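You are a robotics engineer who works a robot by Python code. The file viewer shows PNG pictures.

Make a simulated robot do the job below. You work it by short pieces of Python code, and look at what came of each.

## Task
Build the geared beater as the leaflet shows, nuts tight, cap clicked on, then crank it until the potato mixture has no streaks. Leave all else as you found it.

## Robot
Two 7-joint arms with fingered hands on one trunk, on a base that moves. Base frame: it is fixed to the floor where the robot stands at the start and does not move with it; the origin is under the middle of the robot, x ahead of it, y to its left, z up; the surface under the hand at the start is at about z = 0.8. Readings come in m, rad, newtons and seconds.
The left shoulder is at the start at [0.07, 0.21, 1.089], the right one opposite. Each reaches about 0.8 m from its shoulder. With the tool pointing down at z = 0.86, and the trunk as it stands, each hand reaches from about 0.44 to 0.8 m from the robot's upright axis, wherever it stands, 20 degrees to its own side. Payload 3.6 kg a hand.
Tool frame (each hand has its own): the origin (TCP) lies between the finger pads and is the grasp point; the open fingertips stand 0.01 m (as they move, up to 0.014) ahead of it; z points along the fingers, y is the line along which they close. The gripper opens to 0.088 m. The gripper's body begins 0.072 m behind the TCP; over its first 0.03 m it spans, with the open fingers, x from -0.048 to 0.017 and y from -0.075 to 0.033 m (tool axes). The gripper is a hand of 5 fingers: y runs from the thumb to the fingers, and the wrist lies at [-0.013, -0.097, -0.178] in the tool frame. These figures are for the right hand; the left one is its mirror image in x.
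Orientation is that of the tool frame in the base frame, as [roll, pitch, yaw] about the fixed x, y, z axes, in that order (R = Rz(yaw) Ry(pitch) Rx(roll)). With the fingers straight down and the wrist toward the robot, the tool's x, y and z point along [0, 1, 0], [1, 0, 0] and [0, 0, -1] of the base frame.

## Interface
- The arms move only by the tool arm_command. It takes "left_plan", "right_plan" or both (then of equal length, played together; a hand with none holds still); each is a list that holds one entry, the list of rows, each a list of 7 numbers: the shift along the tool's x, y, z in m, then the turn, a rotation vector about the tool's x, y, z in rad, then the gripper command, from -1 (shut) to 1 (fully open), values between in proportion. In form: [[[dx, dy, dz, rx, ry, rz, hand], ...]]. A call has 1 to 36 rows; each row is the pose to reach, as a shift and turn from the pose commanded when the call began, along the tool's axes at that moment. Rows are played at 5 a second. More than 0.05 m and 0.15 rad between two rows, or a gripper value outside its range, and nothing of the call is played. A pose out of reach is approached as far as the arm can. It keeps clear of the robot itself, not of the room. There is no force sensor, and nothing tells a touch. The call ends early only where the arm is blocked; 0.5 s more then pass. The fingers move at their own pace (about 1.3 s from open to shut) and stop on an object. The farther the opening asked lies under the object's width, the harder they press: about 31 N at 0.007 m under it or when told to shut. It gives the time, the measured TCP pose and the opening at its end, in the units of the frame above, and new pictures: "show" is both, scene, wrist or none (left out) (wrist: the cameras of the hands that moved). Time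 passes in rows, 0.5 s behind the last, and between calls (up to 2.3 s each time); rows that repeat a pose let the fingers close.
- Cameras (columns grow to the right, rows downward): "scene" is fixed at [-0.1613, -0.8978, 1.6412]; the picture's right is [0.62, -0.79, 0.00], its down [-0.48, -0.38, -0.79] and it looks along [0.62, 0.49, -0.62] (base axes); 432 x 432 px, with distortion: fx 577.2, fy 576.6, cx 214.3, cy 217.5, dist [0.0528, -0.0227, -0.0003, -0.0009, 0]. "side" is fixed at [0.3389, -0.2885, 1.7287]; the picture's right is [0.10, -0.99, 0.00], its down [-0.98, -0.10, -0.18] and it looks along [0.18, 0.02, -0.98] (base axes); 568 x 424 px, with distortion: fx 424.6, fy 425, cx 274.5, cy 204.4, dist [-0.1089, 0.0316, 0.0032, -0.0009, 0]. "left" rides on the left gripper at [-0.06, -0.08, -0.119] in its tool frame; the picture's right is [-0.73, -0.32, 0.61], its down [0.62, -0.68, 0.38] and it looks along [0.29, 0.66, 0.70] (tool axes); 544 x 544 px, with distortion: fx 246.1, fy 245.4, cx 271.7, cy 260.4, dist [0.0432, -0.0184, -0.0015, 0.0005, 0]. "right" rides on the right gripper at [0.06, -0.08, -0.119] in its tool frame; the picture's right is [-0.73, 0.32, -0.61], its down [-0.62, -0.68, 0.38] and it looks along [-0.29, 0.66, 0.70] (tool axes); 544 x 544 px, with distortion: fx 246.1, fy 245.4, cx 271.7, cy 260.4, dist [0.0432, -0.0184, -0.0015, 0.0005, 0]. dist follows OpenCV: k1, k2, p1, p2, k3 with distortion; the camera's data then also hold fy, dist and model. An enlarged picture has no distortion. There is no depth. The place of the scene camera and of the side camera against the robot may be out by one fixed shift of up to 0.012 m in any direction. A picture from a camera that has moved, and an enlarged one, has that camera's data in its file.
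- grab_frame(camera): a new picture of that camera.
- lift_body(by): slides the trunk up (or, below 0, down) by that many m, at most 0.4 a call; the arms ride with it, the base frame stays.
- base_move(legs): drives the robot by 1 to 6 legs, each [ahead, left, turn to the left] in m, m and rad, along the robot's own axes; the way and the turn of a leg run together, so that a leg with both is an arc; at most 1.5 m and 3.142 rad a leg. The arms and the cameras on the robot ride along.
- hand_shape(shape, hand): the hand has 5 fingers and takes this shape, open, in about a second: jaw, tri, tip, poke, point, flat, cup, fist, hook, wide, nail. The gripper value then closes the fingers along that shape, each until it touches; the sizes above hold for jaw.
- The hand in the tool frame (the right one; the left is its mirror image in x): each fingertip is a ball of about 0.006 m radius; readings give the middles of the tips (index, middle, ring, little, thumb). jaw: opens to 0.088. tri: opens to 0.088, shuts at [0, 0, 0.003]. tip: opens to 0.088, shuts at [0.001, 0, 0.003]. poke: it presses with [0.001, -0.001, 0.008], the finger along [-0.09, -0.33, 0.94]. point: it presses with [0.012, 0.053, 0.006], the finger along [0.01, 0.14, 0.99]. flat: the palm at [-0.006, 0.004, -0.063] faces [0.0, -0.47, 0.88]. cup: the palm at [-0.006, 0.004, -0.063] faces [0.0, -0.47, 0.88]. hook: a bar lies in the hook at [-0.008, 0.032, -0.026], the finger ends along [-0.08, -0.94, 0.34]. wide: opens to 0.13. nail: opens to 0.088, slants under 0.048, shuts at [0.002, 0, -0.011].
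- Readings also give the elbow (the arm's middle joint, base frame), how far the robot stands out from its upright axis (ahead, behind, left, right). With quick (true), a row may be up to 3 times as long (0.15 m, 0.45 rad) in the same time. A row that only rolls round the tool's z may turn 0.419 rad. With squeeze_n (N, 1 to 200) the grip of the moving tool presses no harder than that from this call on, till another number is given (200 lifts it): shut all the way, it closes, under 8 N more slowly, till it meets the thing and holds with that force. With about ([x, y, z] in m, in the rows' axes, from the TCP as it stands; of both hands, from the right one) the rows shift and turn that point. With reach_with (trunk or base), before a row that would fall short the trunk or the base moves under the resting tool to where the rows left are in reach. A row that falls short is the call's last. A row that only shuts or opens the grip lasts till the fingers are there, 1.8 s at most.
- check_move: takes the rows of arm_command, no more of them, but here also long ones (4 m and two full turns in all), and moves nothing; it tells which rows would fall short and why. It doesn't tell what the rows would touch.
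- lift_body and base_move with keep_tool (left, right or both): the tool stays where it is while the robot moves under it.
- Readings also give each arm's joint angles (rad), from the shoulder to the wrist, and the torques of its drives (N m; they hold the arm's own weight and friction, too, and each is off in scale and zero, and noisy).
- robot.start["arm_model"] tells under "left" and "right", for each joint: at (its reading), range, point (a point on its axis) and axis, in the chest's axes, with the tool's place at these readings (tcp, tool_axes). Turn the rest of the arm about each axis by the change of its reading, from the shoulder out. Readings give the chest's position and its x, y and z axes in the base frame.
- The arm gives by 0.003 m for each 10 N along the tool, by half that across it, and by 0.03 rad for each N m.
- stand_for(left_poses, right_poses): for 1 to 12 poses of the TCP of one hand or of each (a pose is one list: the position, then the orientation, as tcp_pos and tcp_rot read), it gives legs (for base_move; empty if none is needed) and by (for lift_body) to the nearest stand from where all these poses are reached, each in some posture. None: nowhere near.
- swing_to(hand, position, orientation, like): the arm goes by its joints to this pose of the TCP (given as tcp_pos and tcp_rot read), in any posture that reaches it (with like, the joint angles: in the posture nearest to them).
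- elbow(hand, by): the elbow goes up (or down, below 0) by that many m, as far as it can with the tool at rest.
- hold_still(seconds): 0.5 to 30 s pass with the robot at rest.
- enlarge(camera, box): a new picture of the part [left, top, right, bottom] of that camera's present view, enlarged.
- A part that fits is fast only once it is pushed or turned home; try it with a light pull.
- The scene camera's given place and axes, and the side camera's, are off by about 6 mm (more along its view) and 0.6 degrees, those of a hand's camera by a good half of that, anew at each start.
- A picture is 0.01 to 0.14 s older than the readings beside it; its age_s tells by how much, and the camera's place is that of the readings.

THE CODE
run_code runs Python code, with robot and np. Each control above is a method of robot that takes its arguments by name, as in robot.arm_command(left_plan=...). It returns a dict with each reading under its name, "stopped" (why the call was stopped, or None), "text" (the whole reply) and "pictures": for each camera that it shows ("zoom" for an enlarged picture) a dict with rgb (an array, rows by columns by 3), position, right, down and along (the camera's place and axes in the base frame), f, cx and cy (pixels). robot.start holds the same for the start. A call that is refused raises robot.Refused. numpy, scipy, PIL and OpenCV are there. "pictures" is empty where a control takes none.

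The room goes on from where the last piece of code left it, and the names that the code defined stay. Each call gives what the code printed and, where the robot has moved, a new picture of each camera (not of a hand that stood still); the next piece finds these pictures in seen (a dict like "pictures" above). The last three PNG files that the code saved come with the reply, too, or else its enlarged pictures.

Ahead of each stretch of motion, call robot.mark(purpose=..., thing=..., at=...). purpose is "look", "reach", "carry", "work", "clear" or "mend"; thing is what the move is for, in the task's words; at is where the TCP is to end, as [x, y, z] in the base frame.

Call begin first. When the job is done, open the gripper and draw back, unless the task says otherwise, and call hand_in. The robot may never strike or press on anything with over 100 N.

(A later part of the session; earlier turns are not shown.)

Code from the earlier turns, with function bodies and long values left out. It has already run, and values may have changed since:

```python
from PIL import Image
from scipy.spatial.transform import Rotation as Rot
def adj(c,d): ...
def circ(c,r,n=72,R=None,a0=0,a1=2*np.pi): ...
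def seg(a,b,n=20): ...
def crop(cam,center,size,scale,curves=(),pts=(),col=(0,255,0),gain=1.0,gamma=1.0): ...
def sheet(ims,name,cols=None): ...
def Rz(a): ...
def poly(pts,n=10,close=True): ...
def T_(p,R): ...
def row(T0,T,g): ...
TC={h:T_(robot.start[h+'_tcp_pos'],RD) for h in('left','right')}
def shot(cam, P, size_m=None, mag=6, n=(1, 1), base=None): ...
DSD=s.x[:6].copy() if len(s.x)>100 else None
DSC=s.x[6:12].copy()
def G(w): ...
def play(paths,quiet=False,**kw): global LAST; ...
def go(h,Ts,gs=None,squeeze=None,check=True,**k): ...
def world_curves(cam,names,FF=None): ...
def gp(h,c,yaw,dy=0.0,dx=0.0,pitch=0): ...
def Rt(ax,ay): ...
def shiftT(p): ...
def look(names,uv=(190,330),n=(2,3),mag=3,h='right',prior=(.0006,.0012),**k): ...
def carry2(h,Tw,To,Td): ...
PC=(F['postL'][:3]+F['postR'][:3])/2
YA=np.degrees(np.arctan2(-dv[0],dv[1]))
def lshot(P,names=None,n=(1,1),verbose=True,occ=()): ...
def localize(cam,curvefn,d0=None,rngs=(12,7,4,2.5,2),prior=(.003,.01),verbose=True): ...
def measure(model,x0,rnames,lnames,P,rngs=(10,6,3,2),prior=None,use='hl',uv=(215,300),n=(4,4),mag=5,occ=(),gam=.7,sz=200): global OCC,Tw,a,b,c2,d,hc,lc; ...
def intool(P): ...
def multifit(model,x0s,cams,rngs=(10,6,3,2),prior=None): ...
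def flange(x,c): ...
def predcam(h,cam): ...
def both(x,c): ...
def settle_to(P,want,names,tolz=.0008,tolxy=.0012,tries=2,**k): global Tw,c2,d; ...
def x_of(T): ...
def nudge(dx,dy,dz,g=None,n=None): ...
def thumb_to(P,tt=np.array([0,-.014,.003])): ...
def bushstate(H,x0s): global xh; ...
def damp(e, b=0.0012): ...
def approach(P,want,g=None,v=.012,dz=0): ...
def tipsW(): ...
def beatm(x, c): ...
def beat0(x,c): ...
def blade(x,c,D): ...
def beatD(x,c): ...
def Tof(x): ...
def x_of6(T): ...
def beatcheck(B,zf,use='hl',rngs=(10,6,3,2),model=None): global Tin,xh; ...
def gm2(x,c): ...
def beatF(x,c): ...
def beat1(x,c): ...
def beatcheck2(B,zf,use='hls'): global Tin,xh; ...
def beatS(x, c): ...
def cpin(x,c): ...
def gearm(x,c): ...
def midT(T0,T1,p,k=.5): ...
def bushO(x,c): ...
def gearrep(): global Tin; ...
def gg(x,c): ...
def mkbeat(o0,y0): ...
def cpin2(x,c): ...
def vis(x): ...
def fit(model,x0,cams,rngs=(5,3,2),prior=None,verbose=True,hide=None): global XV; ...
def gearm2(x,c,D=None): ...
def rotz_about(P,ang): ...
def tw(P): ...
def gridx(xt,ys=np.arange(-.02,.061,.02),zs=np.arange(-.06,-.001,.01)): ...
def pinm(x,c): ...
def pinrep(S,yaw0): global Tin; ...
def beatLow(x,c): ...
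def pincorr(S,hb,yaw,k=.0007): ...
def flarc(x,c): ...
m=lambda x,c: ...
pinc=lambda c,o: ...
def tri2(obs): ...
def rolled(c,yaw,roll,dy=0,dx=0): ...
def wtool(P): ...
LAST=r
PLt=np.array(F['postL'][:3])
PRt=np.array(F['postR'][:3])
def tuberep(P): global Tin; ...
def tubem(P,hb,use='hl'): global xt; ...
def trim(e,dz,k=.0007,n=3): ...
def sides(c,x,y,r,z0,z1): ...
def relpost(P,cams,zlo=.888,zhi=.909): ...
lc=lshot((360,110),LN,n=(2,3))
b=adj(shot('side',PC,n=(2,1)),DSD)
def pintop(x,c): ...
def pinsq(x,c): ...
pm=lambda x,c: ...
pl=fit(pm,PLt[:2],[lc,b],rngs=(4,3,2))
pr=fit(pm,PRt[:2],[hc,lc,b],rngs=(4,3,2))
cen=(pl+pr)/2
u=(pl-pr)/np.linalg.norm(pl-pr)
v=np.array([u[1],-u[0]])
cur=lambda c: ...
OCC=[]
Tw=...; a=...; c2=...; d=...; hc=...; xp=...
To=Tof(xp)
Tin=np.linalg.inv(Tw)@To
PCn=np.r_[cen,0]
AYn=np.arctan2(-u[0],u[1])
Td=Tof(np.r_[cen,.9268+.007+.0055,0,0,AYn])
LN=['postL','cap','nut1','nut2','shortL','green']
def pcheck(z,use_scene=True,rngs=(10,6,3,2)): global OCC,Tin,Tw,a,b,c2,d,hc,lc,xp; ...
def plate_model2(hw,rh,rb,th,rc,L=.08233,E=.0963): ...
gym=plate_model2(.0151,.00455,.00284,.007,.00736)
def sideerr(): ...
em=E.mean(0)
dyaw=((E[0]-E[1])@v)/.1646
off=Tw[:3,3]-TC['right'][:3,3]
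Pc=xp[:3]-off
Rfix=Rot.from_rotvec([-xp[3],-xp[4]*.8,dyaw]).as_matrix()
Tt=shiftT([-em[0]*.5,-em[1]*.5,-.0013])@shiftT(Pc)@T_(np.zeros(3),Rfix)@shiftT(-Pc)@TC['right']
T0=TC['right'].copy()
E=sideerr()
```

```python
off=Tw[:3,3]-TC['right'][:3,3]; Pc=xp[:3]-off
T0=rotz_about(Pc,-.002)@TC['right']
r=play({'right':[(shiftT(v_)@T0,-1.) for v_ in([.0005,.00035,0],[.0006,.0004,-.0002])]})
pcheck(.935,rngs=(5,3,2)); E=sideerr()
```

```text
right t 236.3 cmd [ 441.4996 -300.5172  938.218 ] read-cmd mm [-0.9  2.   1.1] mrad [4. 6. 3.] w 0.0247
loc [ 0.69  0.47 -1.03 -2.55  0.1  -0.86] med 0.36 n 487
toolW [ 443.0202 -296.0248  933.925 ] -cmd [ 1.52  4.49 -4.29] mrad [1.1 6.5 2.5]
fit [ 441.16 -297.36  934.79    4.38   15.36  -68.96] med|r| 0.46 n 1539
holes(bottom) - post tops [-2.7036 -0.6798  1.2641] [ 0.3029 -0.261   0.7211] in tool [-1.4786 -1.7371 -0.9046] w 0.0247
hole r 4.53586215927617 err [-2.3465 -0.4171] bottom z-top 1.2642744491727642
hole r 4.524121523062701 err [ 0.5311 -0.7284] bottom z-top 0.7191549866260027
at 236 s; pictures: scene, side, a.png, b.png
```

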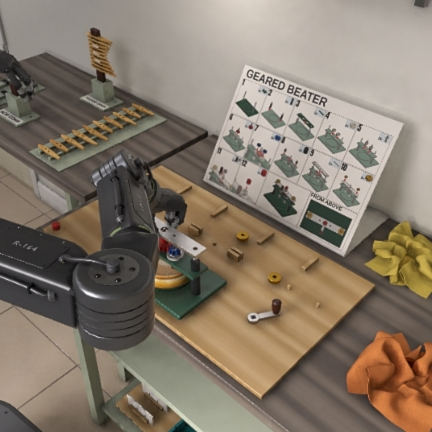

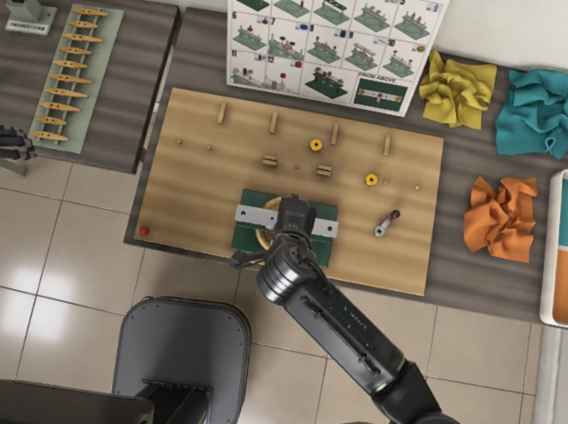

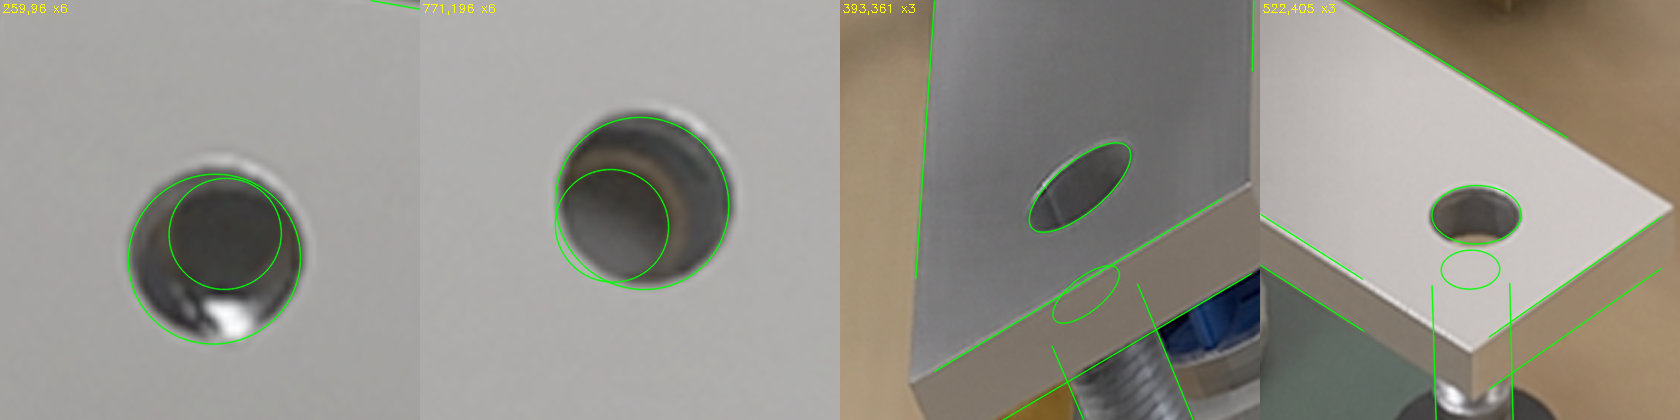

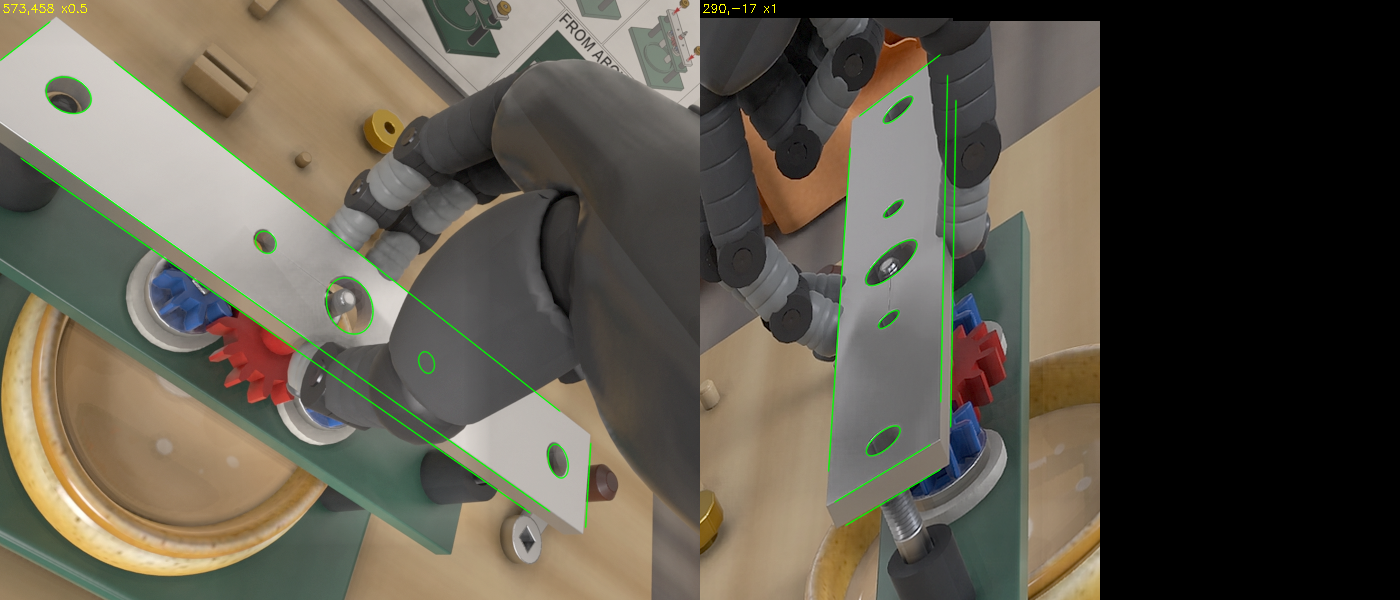

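```python
def ptrim(k=.65,dz=0,ky=.9):
    em=E.mean(0); dyaw=((E[0]-E[1])@v)/.1646; print(em*1000,dyaw*1000)
    off=Tw[:3,3]-TC['right'][:3,3]; Pc=xp[:3]-off
    Rfix=Rot.from_rotvec([-xp[3]*.7,0,dyaw*ky]).as_matrix()
    Tt=shiftT([-em[0]*k,-em[1]*k,dz])@shiftT(Pc)@T_(np.zeros(3),Rfix)@shiftT(-Pc)@TC['right']
    return go('right',Tt,v=.001,w=.012)
r=ptrim(.55,0.0001)
pcheck(.935,rngs=(5,3,2)); E=sideerr(); print(LAST['right_fingertips'])
```

```text
[-0.9077 -0.5727] -17.580138382724122
right t 237.2 cmd [ 442.0198 -300.2345  938.3139] read-cmd mm [-1.   1.3  1.7] mrad [4. 2. 2.] w 0.0247
loc [ 0.38  1.    0.66 -1.82 -0.32 -0.19] med 0.33 n 456
toolW [ 443.2081 -295.7426  936.3101] -cmd [ 1.19  4.49 -2.  ] mrad [2.5 1.2 1.9]
fit [ 441.87 -296.8   936.38   -2.53    0.11  -87.32] med|r| 0.43 n 1602
holes(bottom) - post tops [-0.3812 -0.2835  2.3693] [-0.3726  0.3697  2.784 ] in tool [-1.1847 -1.2242 -0.0997] w 0.0247
hole r 4.501391008378815 err [-0.1998 -0.0371] bottom z-top 2.368477529922086
hole r 4.503128013897376 err [-0.1051 -0.1662] bottom z-top 2.784843973981155
[[0.0066, 0.0177, 0.0034], [-0.0072, 0.0173, 0.0032], [-0.0212, -0.0028, -0.055], [-0.0314, -0.0048, -0.0589], [-0.0009, -0.0196, 0.002]]
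at 237 s; pictures: scene, side, a.png, b.png
```

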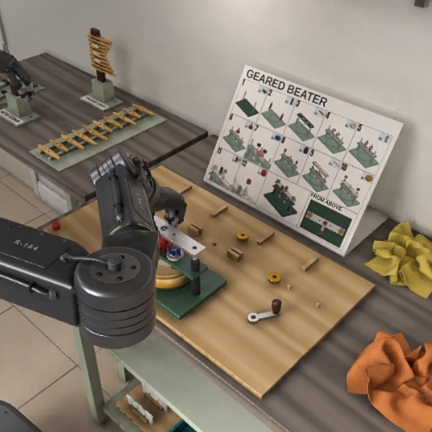

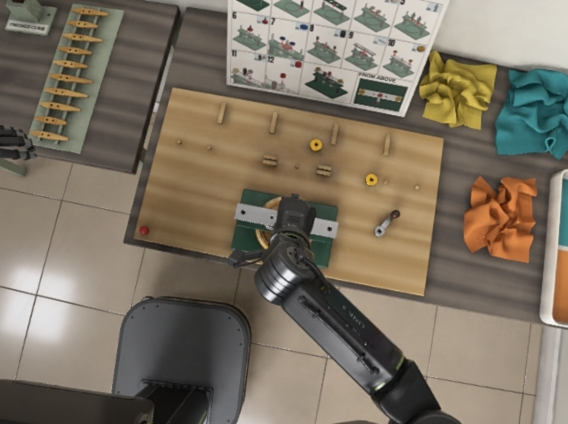

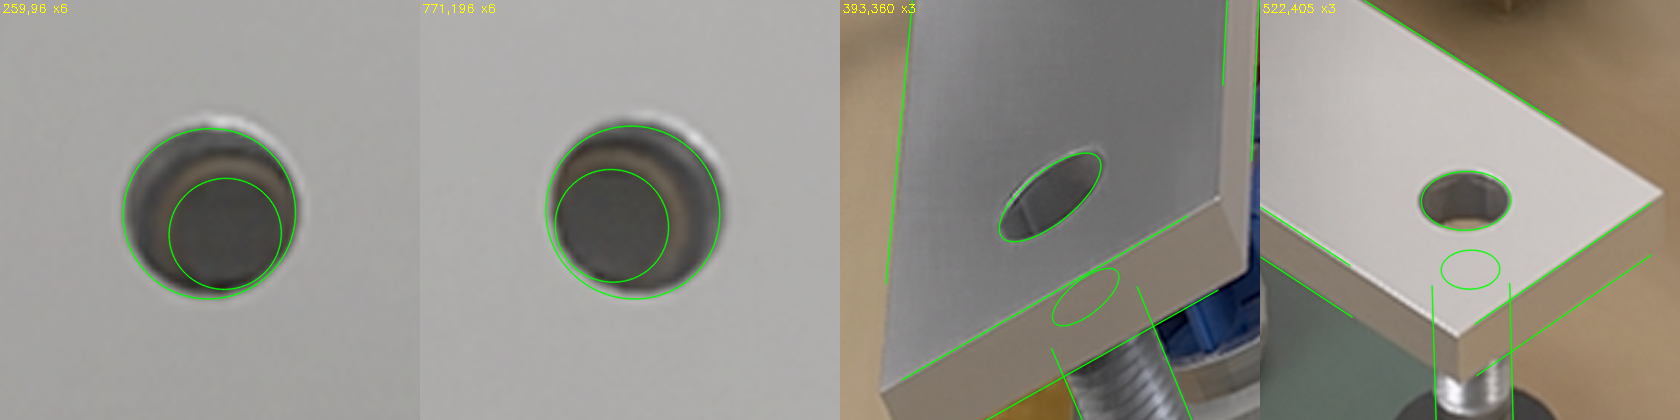

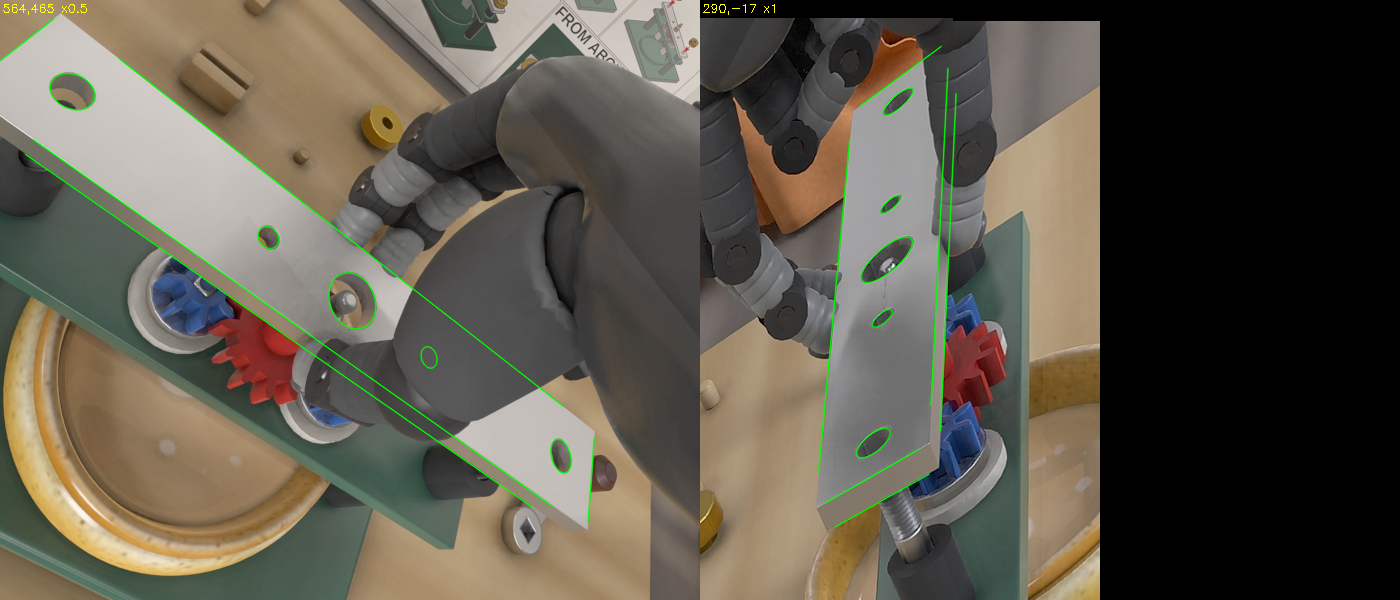

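```python
r=nudge(0,0,-.0052,n=6)
pcheck(.931,rngs=(6,4,3,2)); E=sideerr()
```

```text
right t 238.7 cmd [ 442.0198 -300.2345  933.1139] read-cmd mm [0.3 2.4 2.3] mrad [4. 2. 2.] w 0.0247
loc [ 0.23 -0.   -0.51 -1.79 -0.11  0.11] med 0.35 n 464
toolW [ 444.3477 -295.621   930.5218] -cmd [ 2.33  4.61 -2.59] mrad [2.5 1.4 2.2]
fit [ 442.91 -296.72  930.71   -1.24   -1.27  -86.36] med|r| 0.4 n 1624
holes(bottom) - post tops [ 0.588  -0.1866 -3.1794] [ 0.7533  0.4525 -2.9949] in tool [-1.2337 -1.3194 -0.2262] w 0.0247
hole r 4.496716888301835 err [0.7067 0.119 ] bottom z-top -3.1797768694717954
hole r 4.5250034120203955 err [1.0154 0.0159] bottom z-top -2.994524327861403
at 239 s; pictures: scene, right, side, a.png, b.png
```

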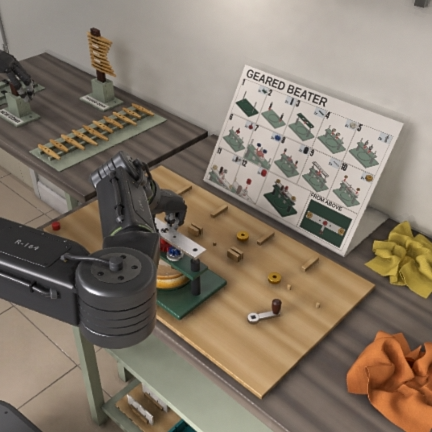

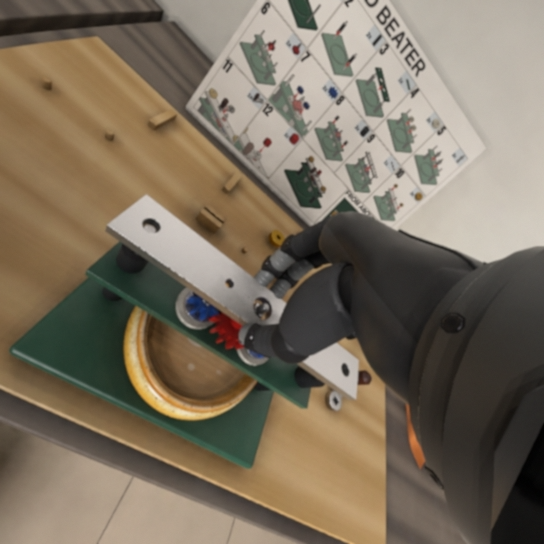

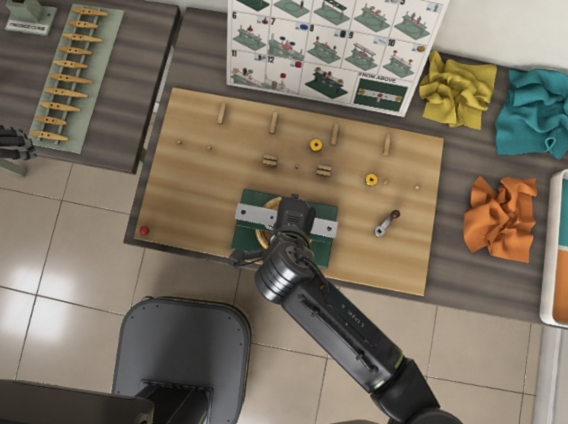

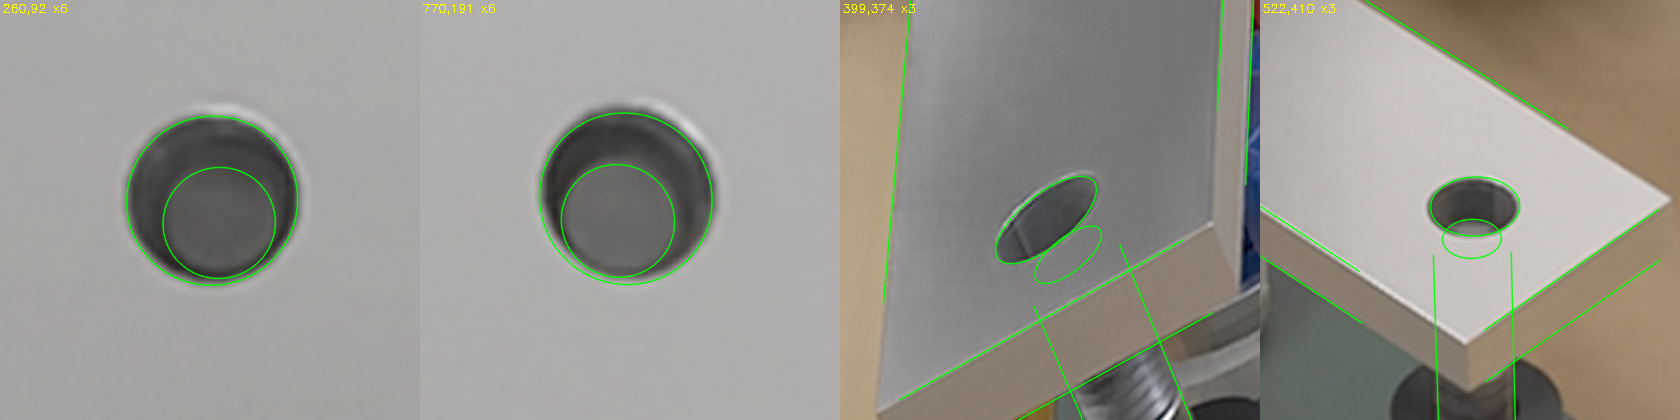

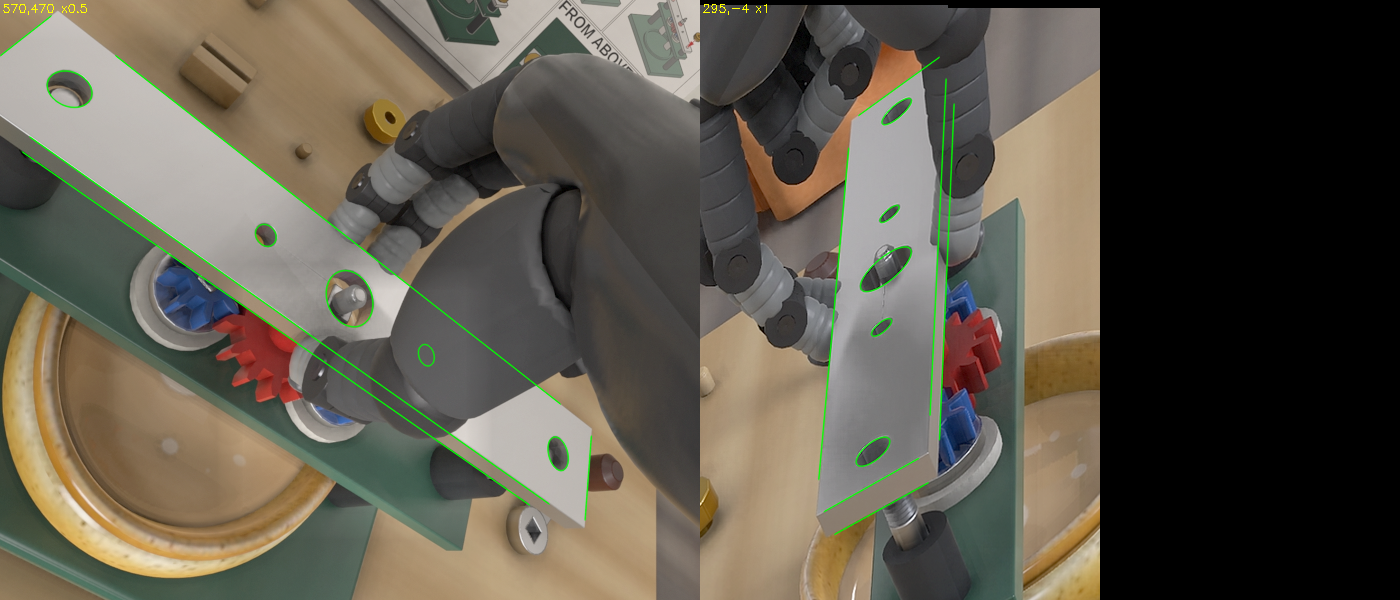

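```python
r=nudge(-.0004,0,-.004,n=5)
pcheck(.927,rngs=(6,4,3,2)); E=sideerr()
```

```text
right t 240.1 cmd [ 441.6198 -300.2345  929.1139] read-cmd mm [-0.8  2.3  3.7] mrad [4. 2. 2.] w 0.0243
loc [ 0.54  0.17 -1.19 -0.19  0.28  0.42] med 0.35 n 422
toolW [ 443.1363 -295.3205  927.1011] -cmd [ 1.52  4.91 -2.01] mrad [4.1 1.8 2.5]
fit [ 441.84 -296.06  926.88   -3.36   -5.49  -92.35] med|r| 0.44 n 1576
holes(bottom) - post tops [ 0.0401  0.4204 -7.1499] [-0.7737  1.1478 -6.6837] in tool [-0.8593 -1.2193  0.1874] w 0.0243
hole r 4.540833540354445 err [0.1751 0.7638] bottom z-top -7.15101537154339
hole r 4.480099742475598 err [-0.335   0.6777] bottom z-top -6.682865460934662
at 240 s; pictures: scene, right, side, a.png, b.png
```

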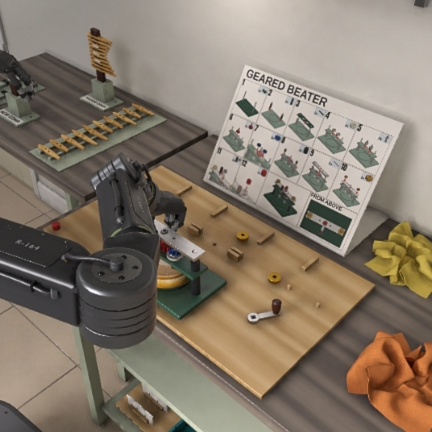

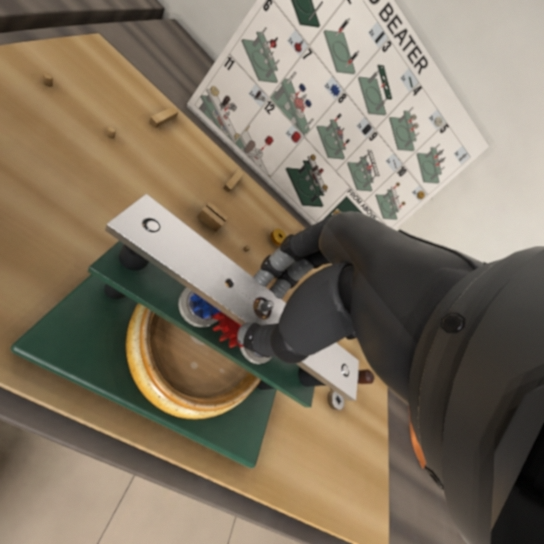

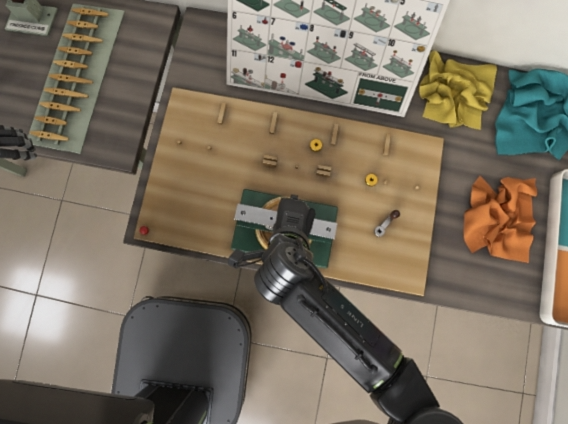

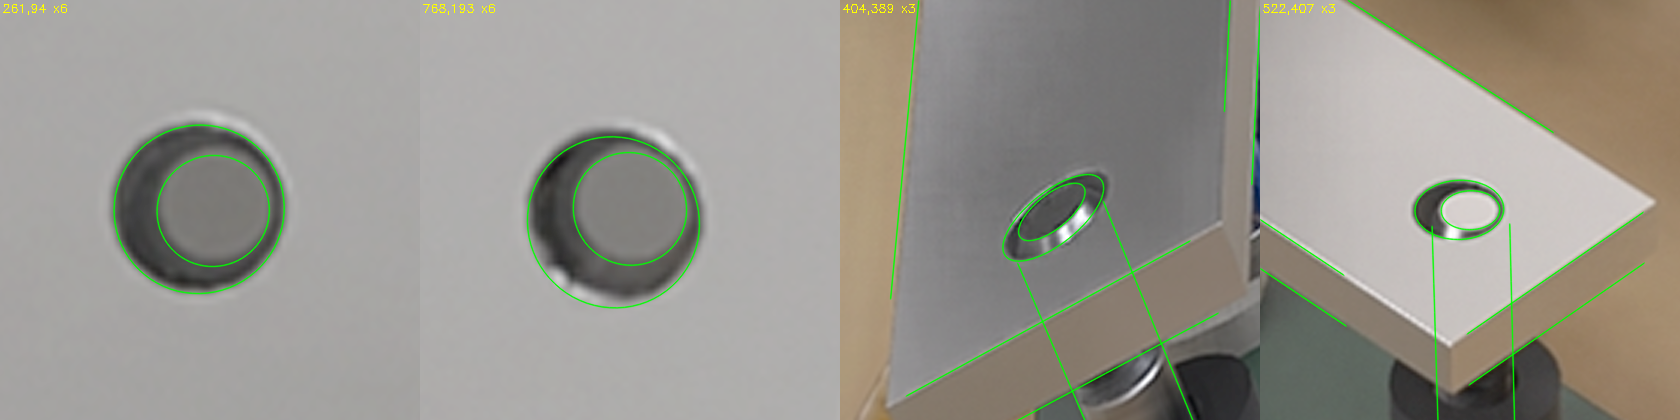

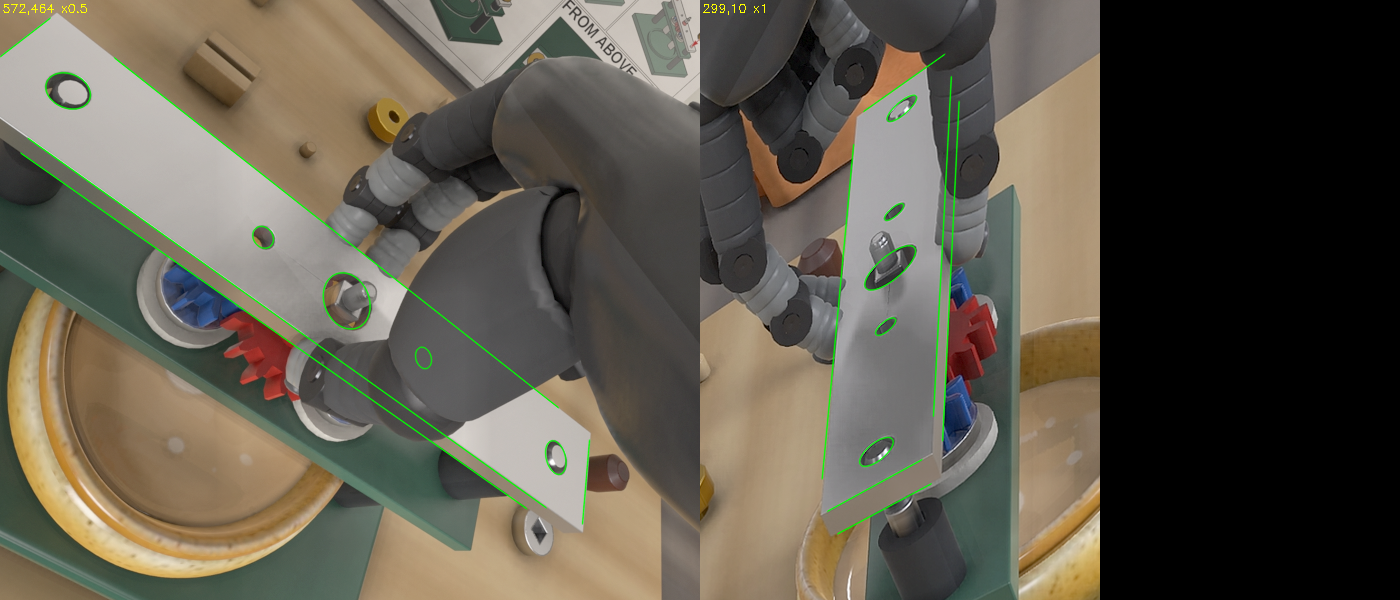

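```python
r=nudge(0,-.0001,-.005,n=5)
pcheck(.922,rngs=(6,4,3,2))
```

```text
right t 241.4 cmd [ 441.6198 -300.3345  924.1139] read-cmd mm [-1.3  2.4  2.5] mrad [4. 2. 2.] w 0.0243
loc [ 0.95 -0.22  0.04 -0.5   0.07  0.43] med 0.41 n 365
toolW [ 443.0745 -295.7505  922.1697] -cmd [ 1.45  4.58 -1.94] mrad [3.8 1.6 2.5]
fit [ 441.8  -296.64  921.73   -6.85    6.4   -91.96] med|r| 0.45 n 1531
holes(bottom) - post tops [ -0.1184  -0.1914 -12.6825] [ -0.8634   0.5335 -11.4668] in tool [-1.0171 -1.1874  0.413 ] w 0.0243
at 241 s; pictures: scene, right, side, a.png, b.png
```

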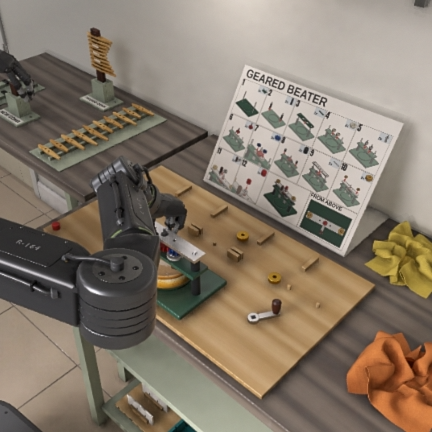

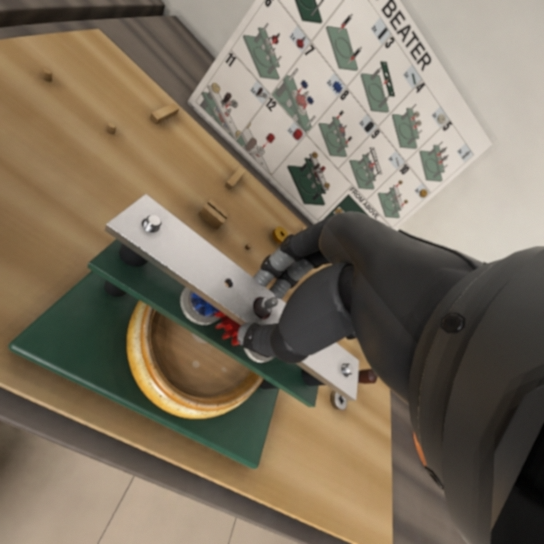

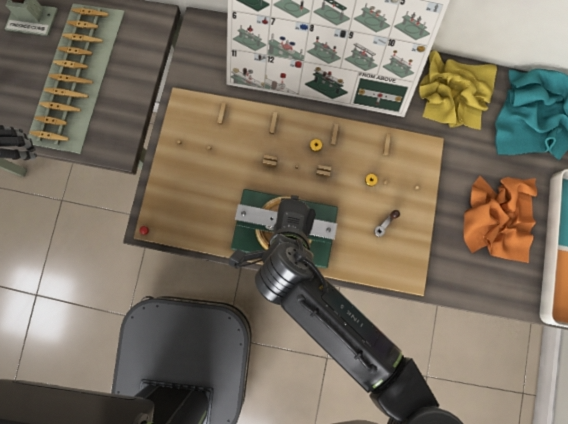

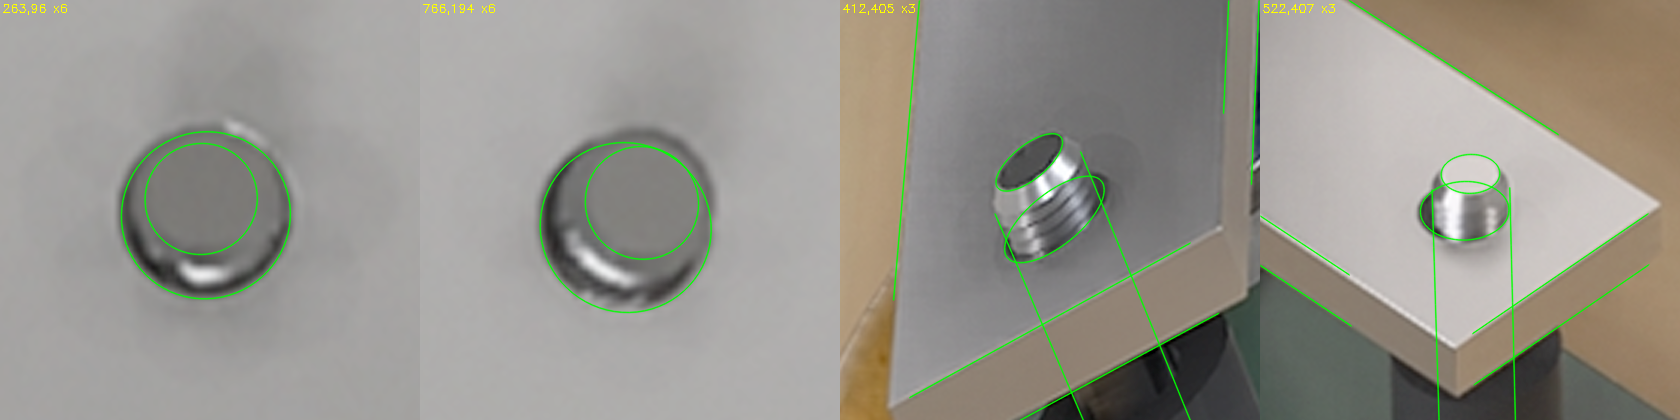

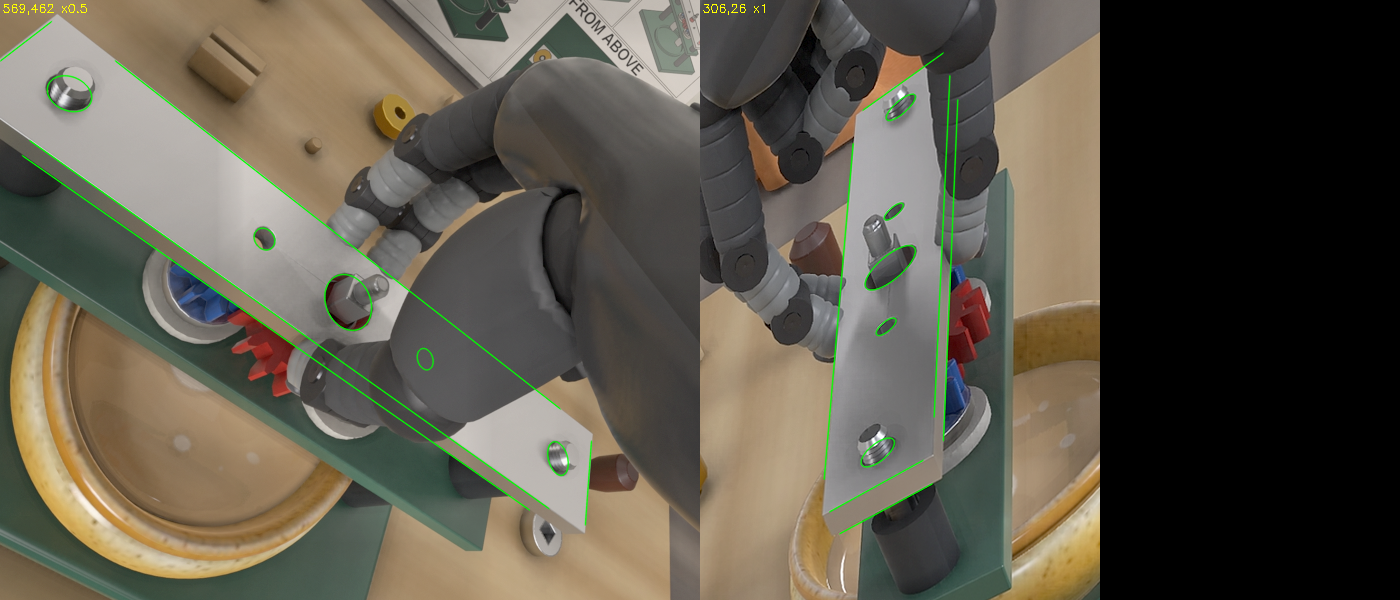

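```python
off=Tw[:3,3]-TC['right'][:3,3]; Pc=xp[:3]-off
Tt=shiftT([0,0,-.0047])@shiftT(Pc)@T_(np.zeros(3),Rot.from_rotvec([.006,0,.003]).as_matrix())@shiftT(-Pc)@TC['right']
r=go('right',Tt,v=.0012,w=.012)
pcheck(.917,rngs=(6,4,3,2))
```

```text
right t 242.6 cmd [ 441.6171 -300.3334  919.4193] read-cmd mm [-0.6  2.5  1.8] mrad [-2.  2. -1.] w 0.0243
loc [ 0.71 -0.15  0.61 -1.8  -0.36  0.17] med 0.45 n 290
toolW [ 443.5622 -295.7601  917.4573] -cmd [ 1.95  4.57 -1.96] mrad [-3.5  1.2 -0.7]
fit [ 442.13 -296.61  917.39    1.49   -0.75  -95.92] med|r| 0.44 n 1537
holes(bottom) - post tops [  0.5888  -0.1274 -16.2794] [ -0.8071   0.6545 -16.5346] in tool [-0.9854 -1.3395  0.0305] w 0.0243
at 243 s; pictures: scene, right, side, a.png, b.png
```

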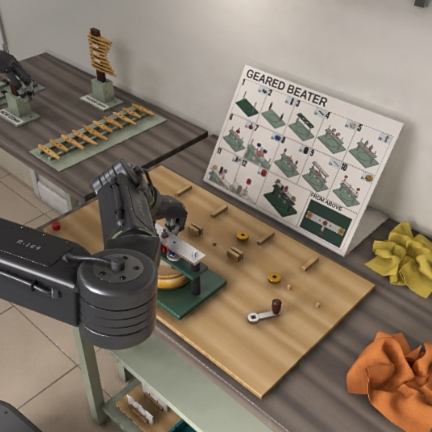

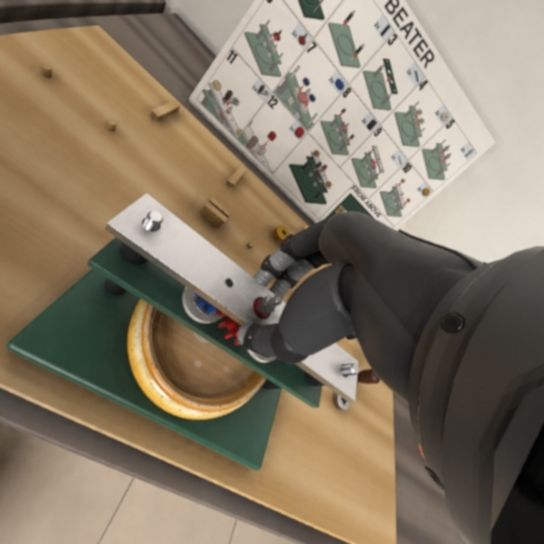

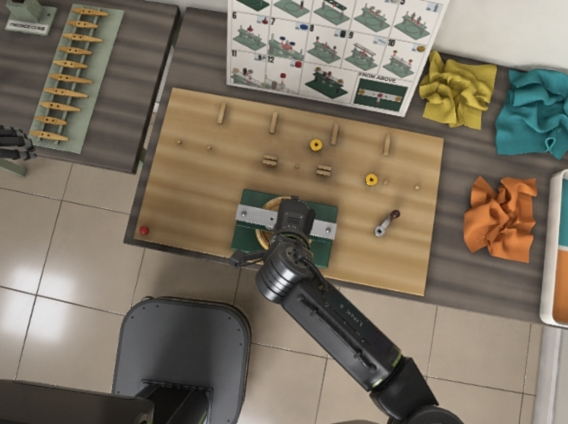

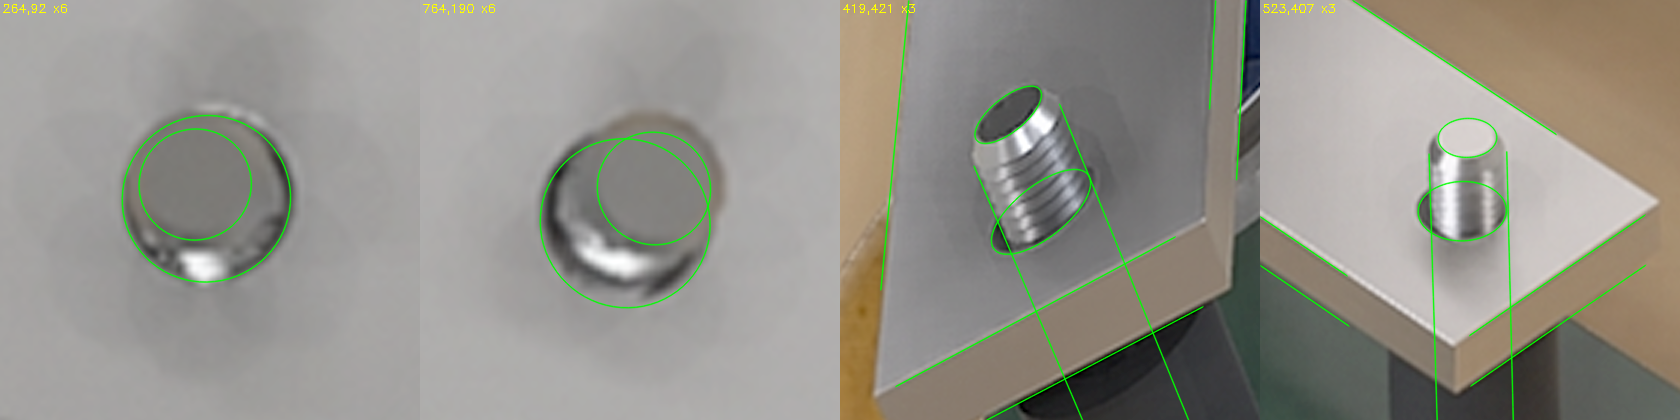

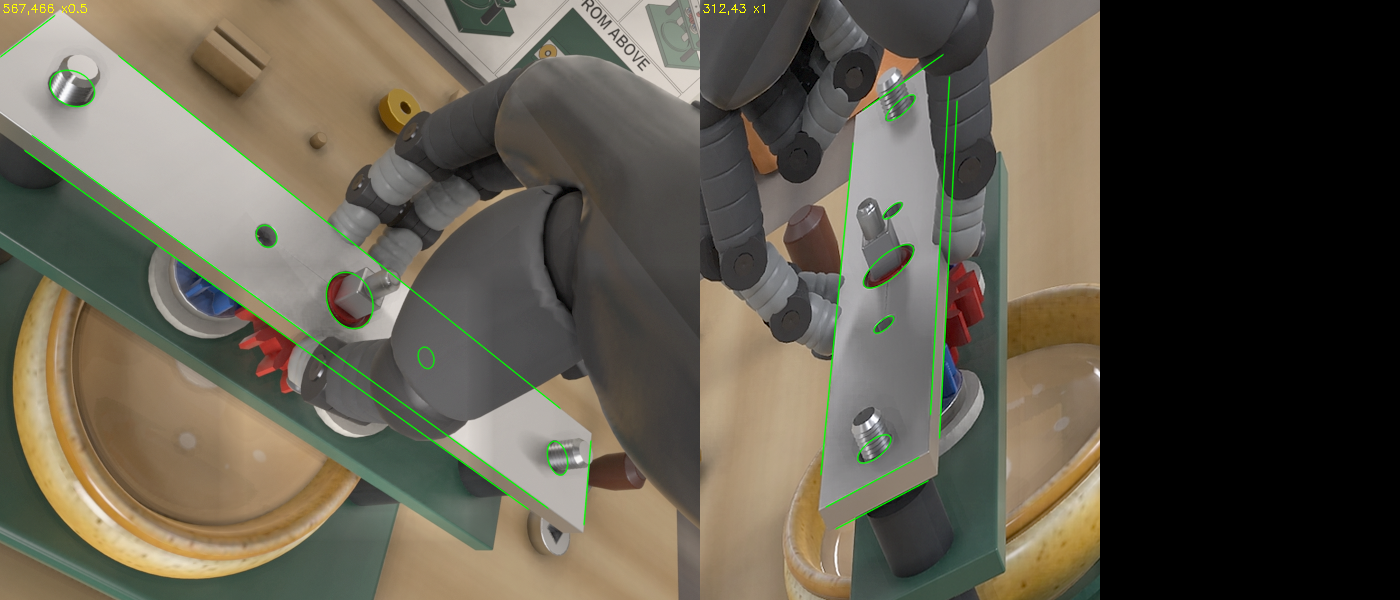

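```python
off=Tw[:3,3]-TC['right'][:3,3]; Pc=xp[:3]-off
Tt=shiftT([0,0,-.0052])@rotz_about(Pc,.006)@TC['right']
r=go('right',Tt,v=.0014,w=.012)
pcheck(.912,rngs=(6,4,3,2))
```

```text
right t 244.1 cmd [ 441.612  -300.3249  914.2193] read-cmd mm [-1.1  1.5  1.6] mrad [ 1. -1.  2.] w 0.0243
loc [ 0.63  0.5   0.16 -0.16 -0.16 -0.94] med 0.5 n 231
toolW [ 442.8843 -295.9963  911.4797] -cmd [ 1.27  4.33 -2.74] mrad [ 0.9 -0.9  1.2]
fit [ 441.47 -296.82  911.42    5.79   -2.88  -87.85] med|r| 0.51 n 1481
holes(bottom) - post tops [ -0.7213  -0.251  -21.8849] [ -0.7976   0.4121 -22.8718] in tool [-0.9509 -1.3365  0.0182] w 0.0243
at 244 s; pictures: scene, right, side, a.png, b.png
```

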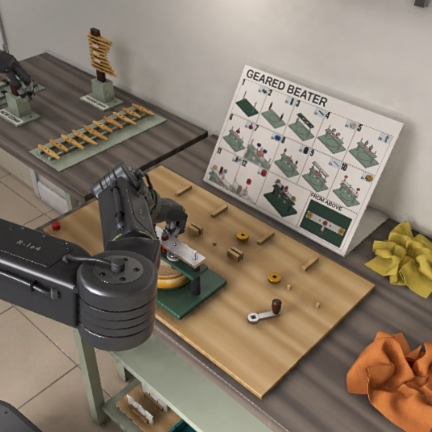

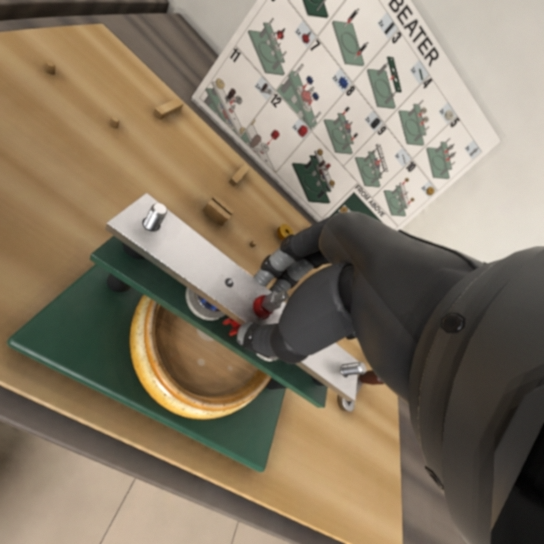

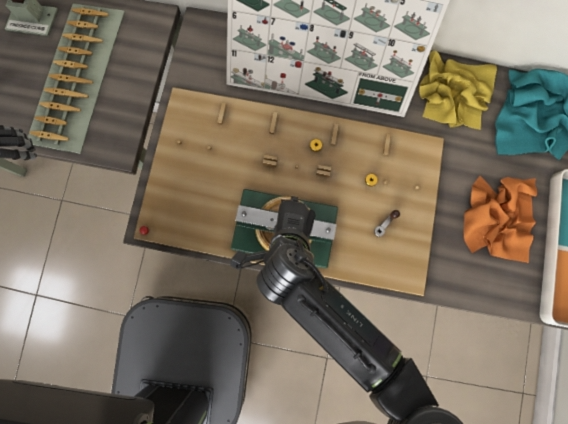

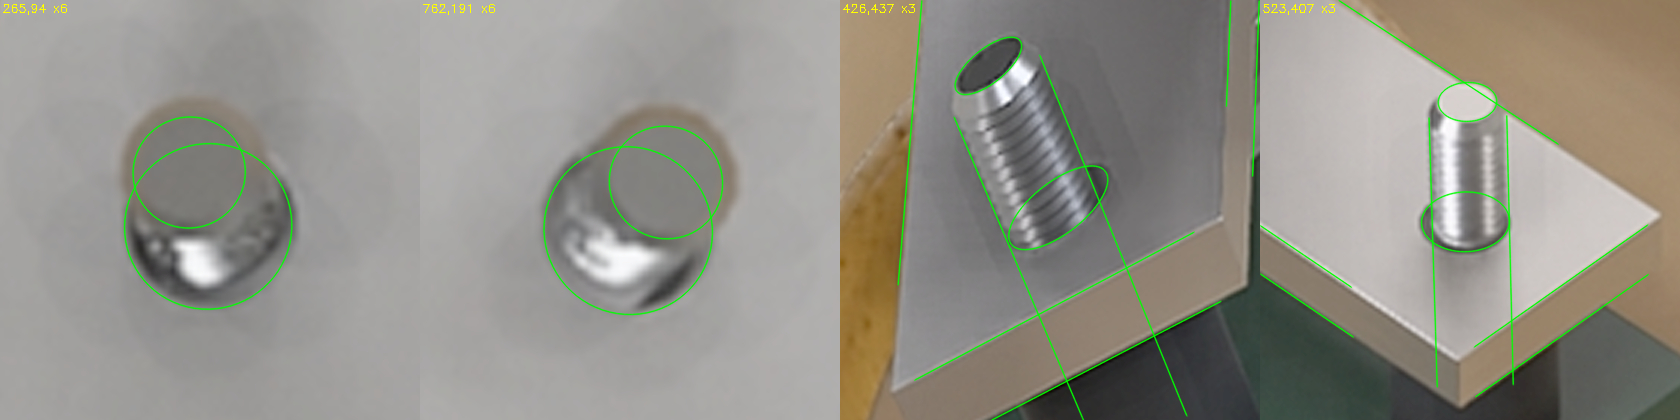

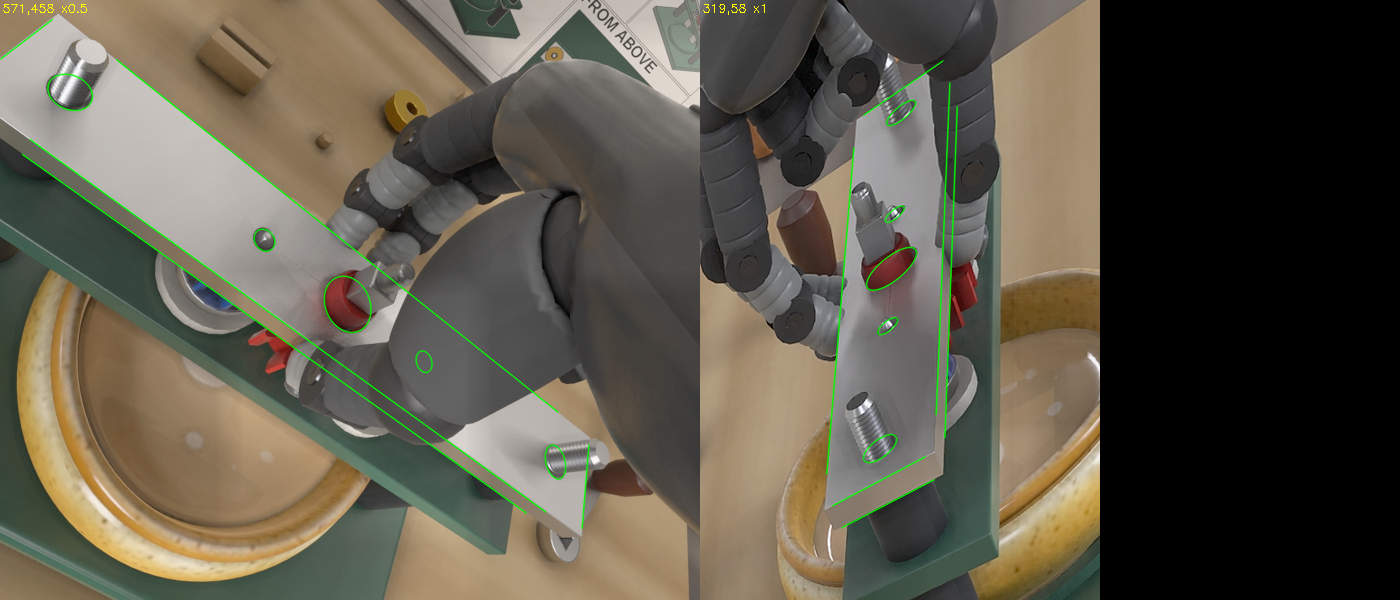

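```python
T0=shiftT([0,0,-.0008])@TC['right']
robot.mark(purpose='clear',thing='grey plate',at=list(T0[:3,3]+[0,0,.045]))
r=play({'right':[(T0,-1.),(T0,G(.044))]})
for nm,P in(('L',PLt),('R',PRt)):
    for y0,y1 in((0,130),(0,-110)):
        Ts=[gp('right',P+[0,0,.004],y) for y in np.arange(y0,y1+np.sign(y1),10*np.sign(y1))]
        t=robot.check_move(right_plan=[[row(TC['right'],T,0) for T in [shiftT([0,0,.04])@TC['right']]+Ts]])['text']
        print(nm,y1,t[:420].replace('\n',' | '))
Image.fromarray(np.zeros((8,8,3),np.uint8)).save('a.png')
```

```text
right t 245.9 cmd [ 441.612  -300.3249  913.4193] read-cmd mm [-0.8  2.   2.6] mrad [ 2. -1.  2.] w 0.0434
L 130 every row is in reach | right fingertips at the last pose, as now bent (base frame): [[0.424, -0.2, 0.932], [0.435, -0.191, 0.932], [0.467, -0.208, 0.982], [0.476, -0.203, 0.987], [0.466, -0.24, 0.933]]
L -110 every row is in reach | right fingertips at the last pose, as now bent (base frame): [[0.444, -0.246, 0.932], [0.431, -0.241, 0.932], [0.43, -0.205, 0.982], [0.421, -0.2, 0.987], [0.457, -0.19, 0.933]]
R 130 right hand would fall short: row 14, 15 (row 14: joint 3, 6 at its end (1 is at the shoulder); short by 0.003 m and 0.122 rad; another posture of the arm reaches the last pose; with reach_with the robot looks for a place from which the rows are in reach) | right fingertips at the last pose, as now bent (base frame): [[0.41, -0.364, 0.932], [0.421, -0.355, 0.932], [0.453, -0.372, 0.982], [0.461, -0.367, 0.987], [0.452, 
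R -110 right hand would fall short: row 8, 9, 10, 11, 12, 13 (row 8: joint 3, 6 at its end (1 is at the shoulder); short by 0.003 m and 0.209 rad; another posture of the arm reaches the last pose; with reach_with the robot looks for a place from which the rows are in reach) | right fingertips at the last pose, as now bent (base frame): [[0.43, -0.41, 0.932], [0.417, -0.405, 0.932], [0.416, -0.369, 0.982], [0.406, -0.364, 0.98
at 246 s; pictures: scene, right, side, a.png
```

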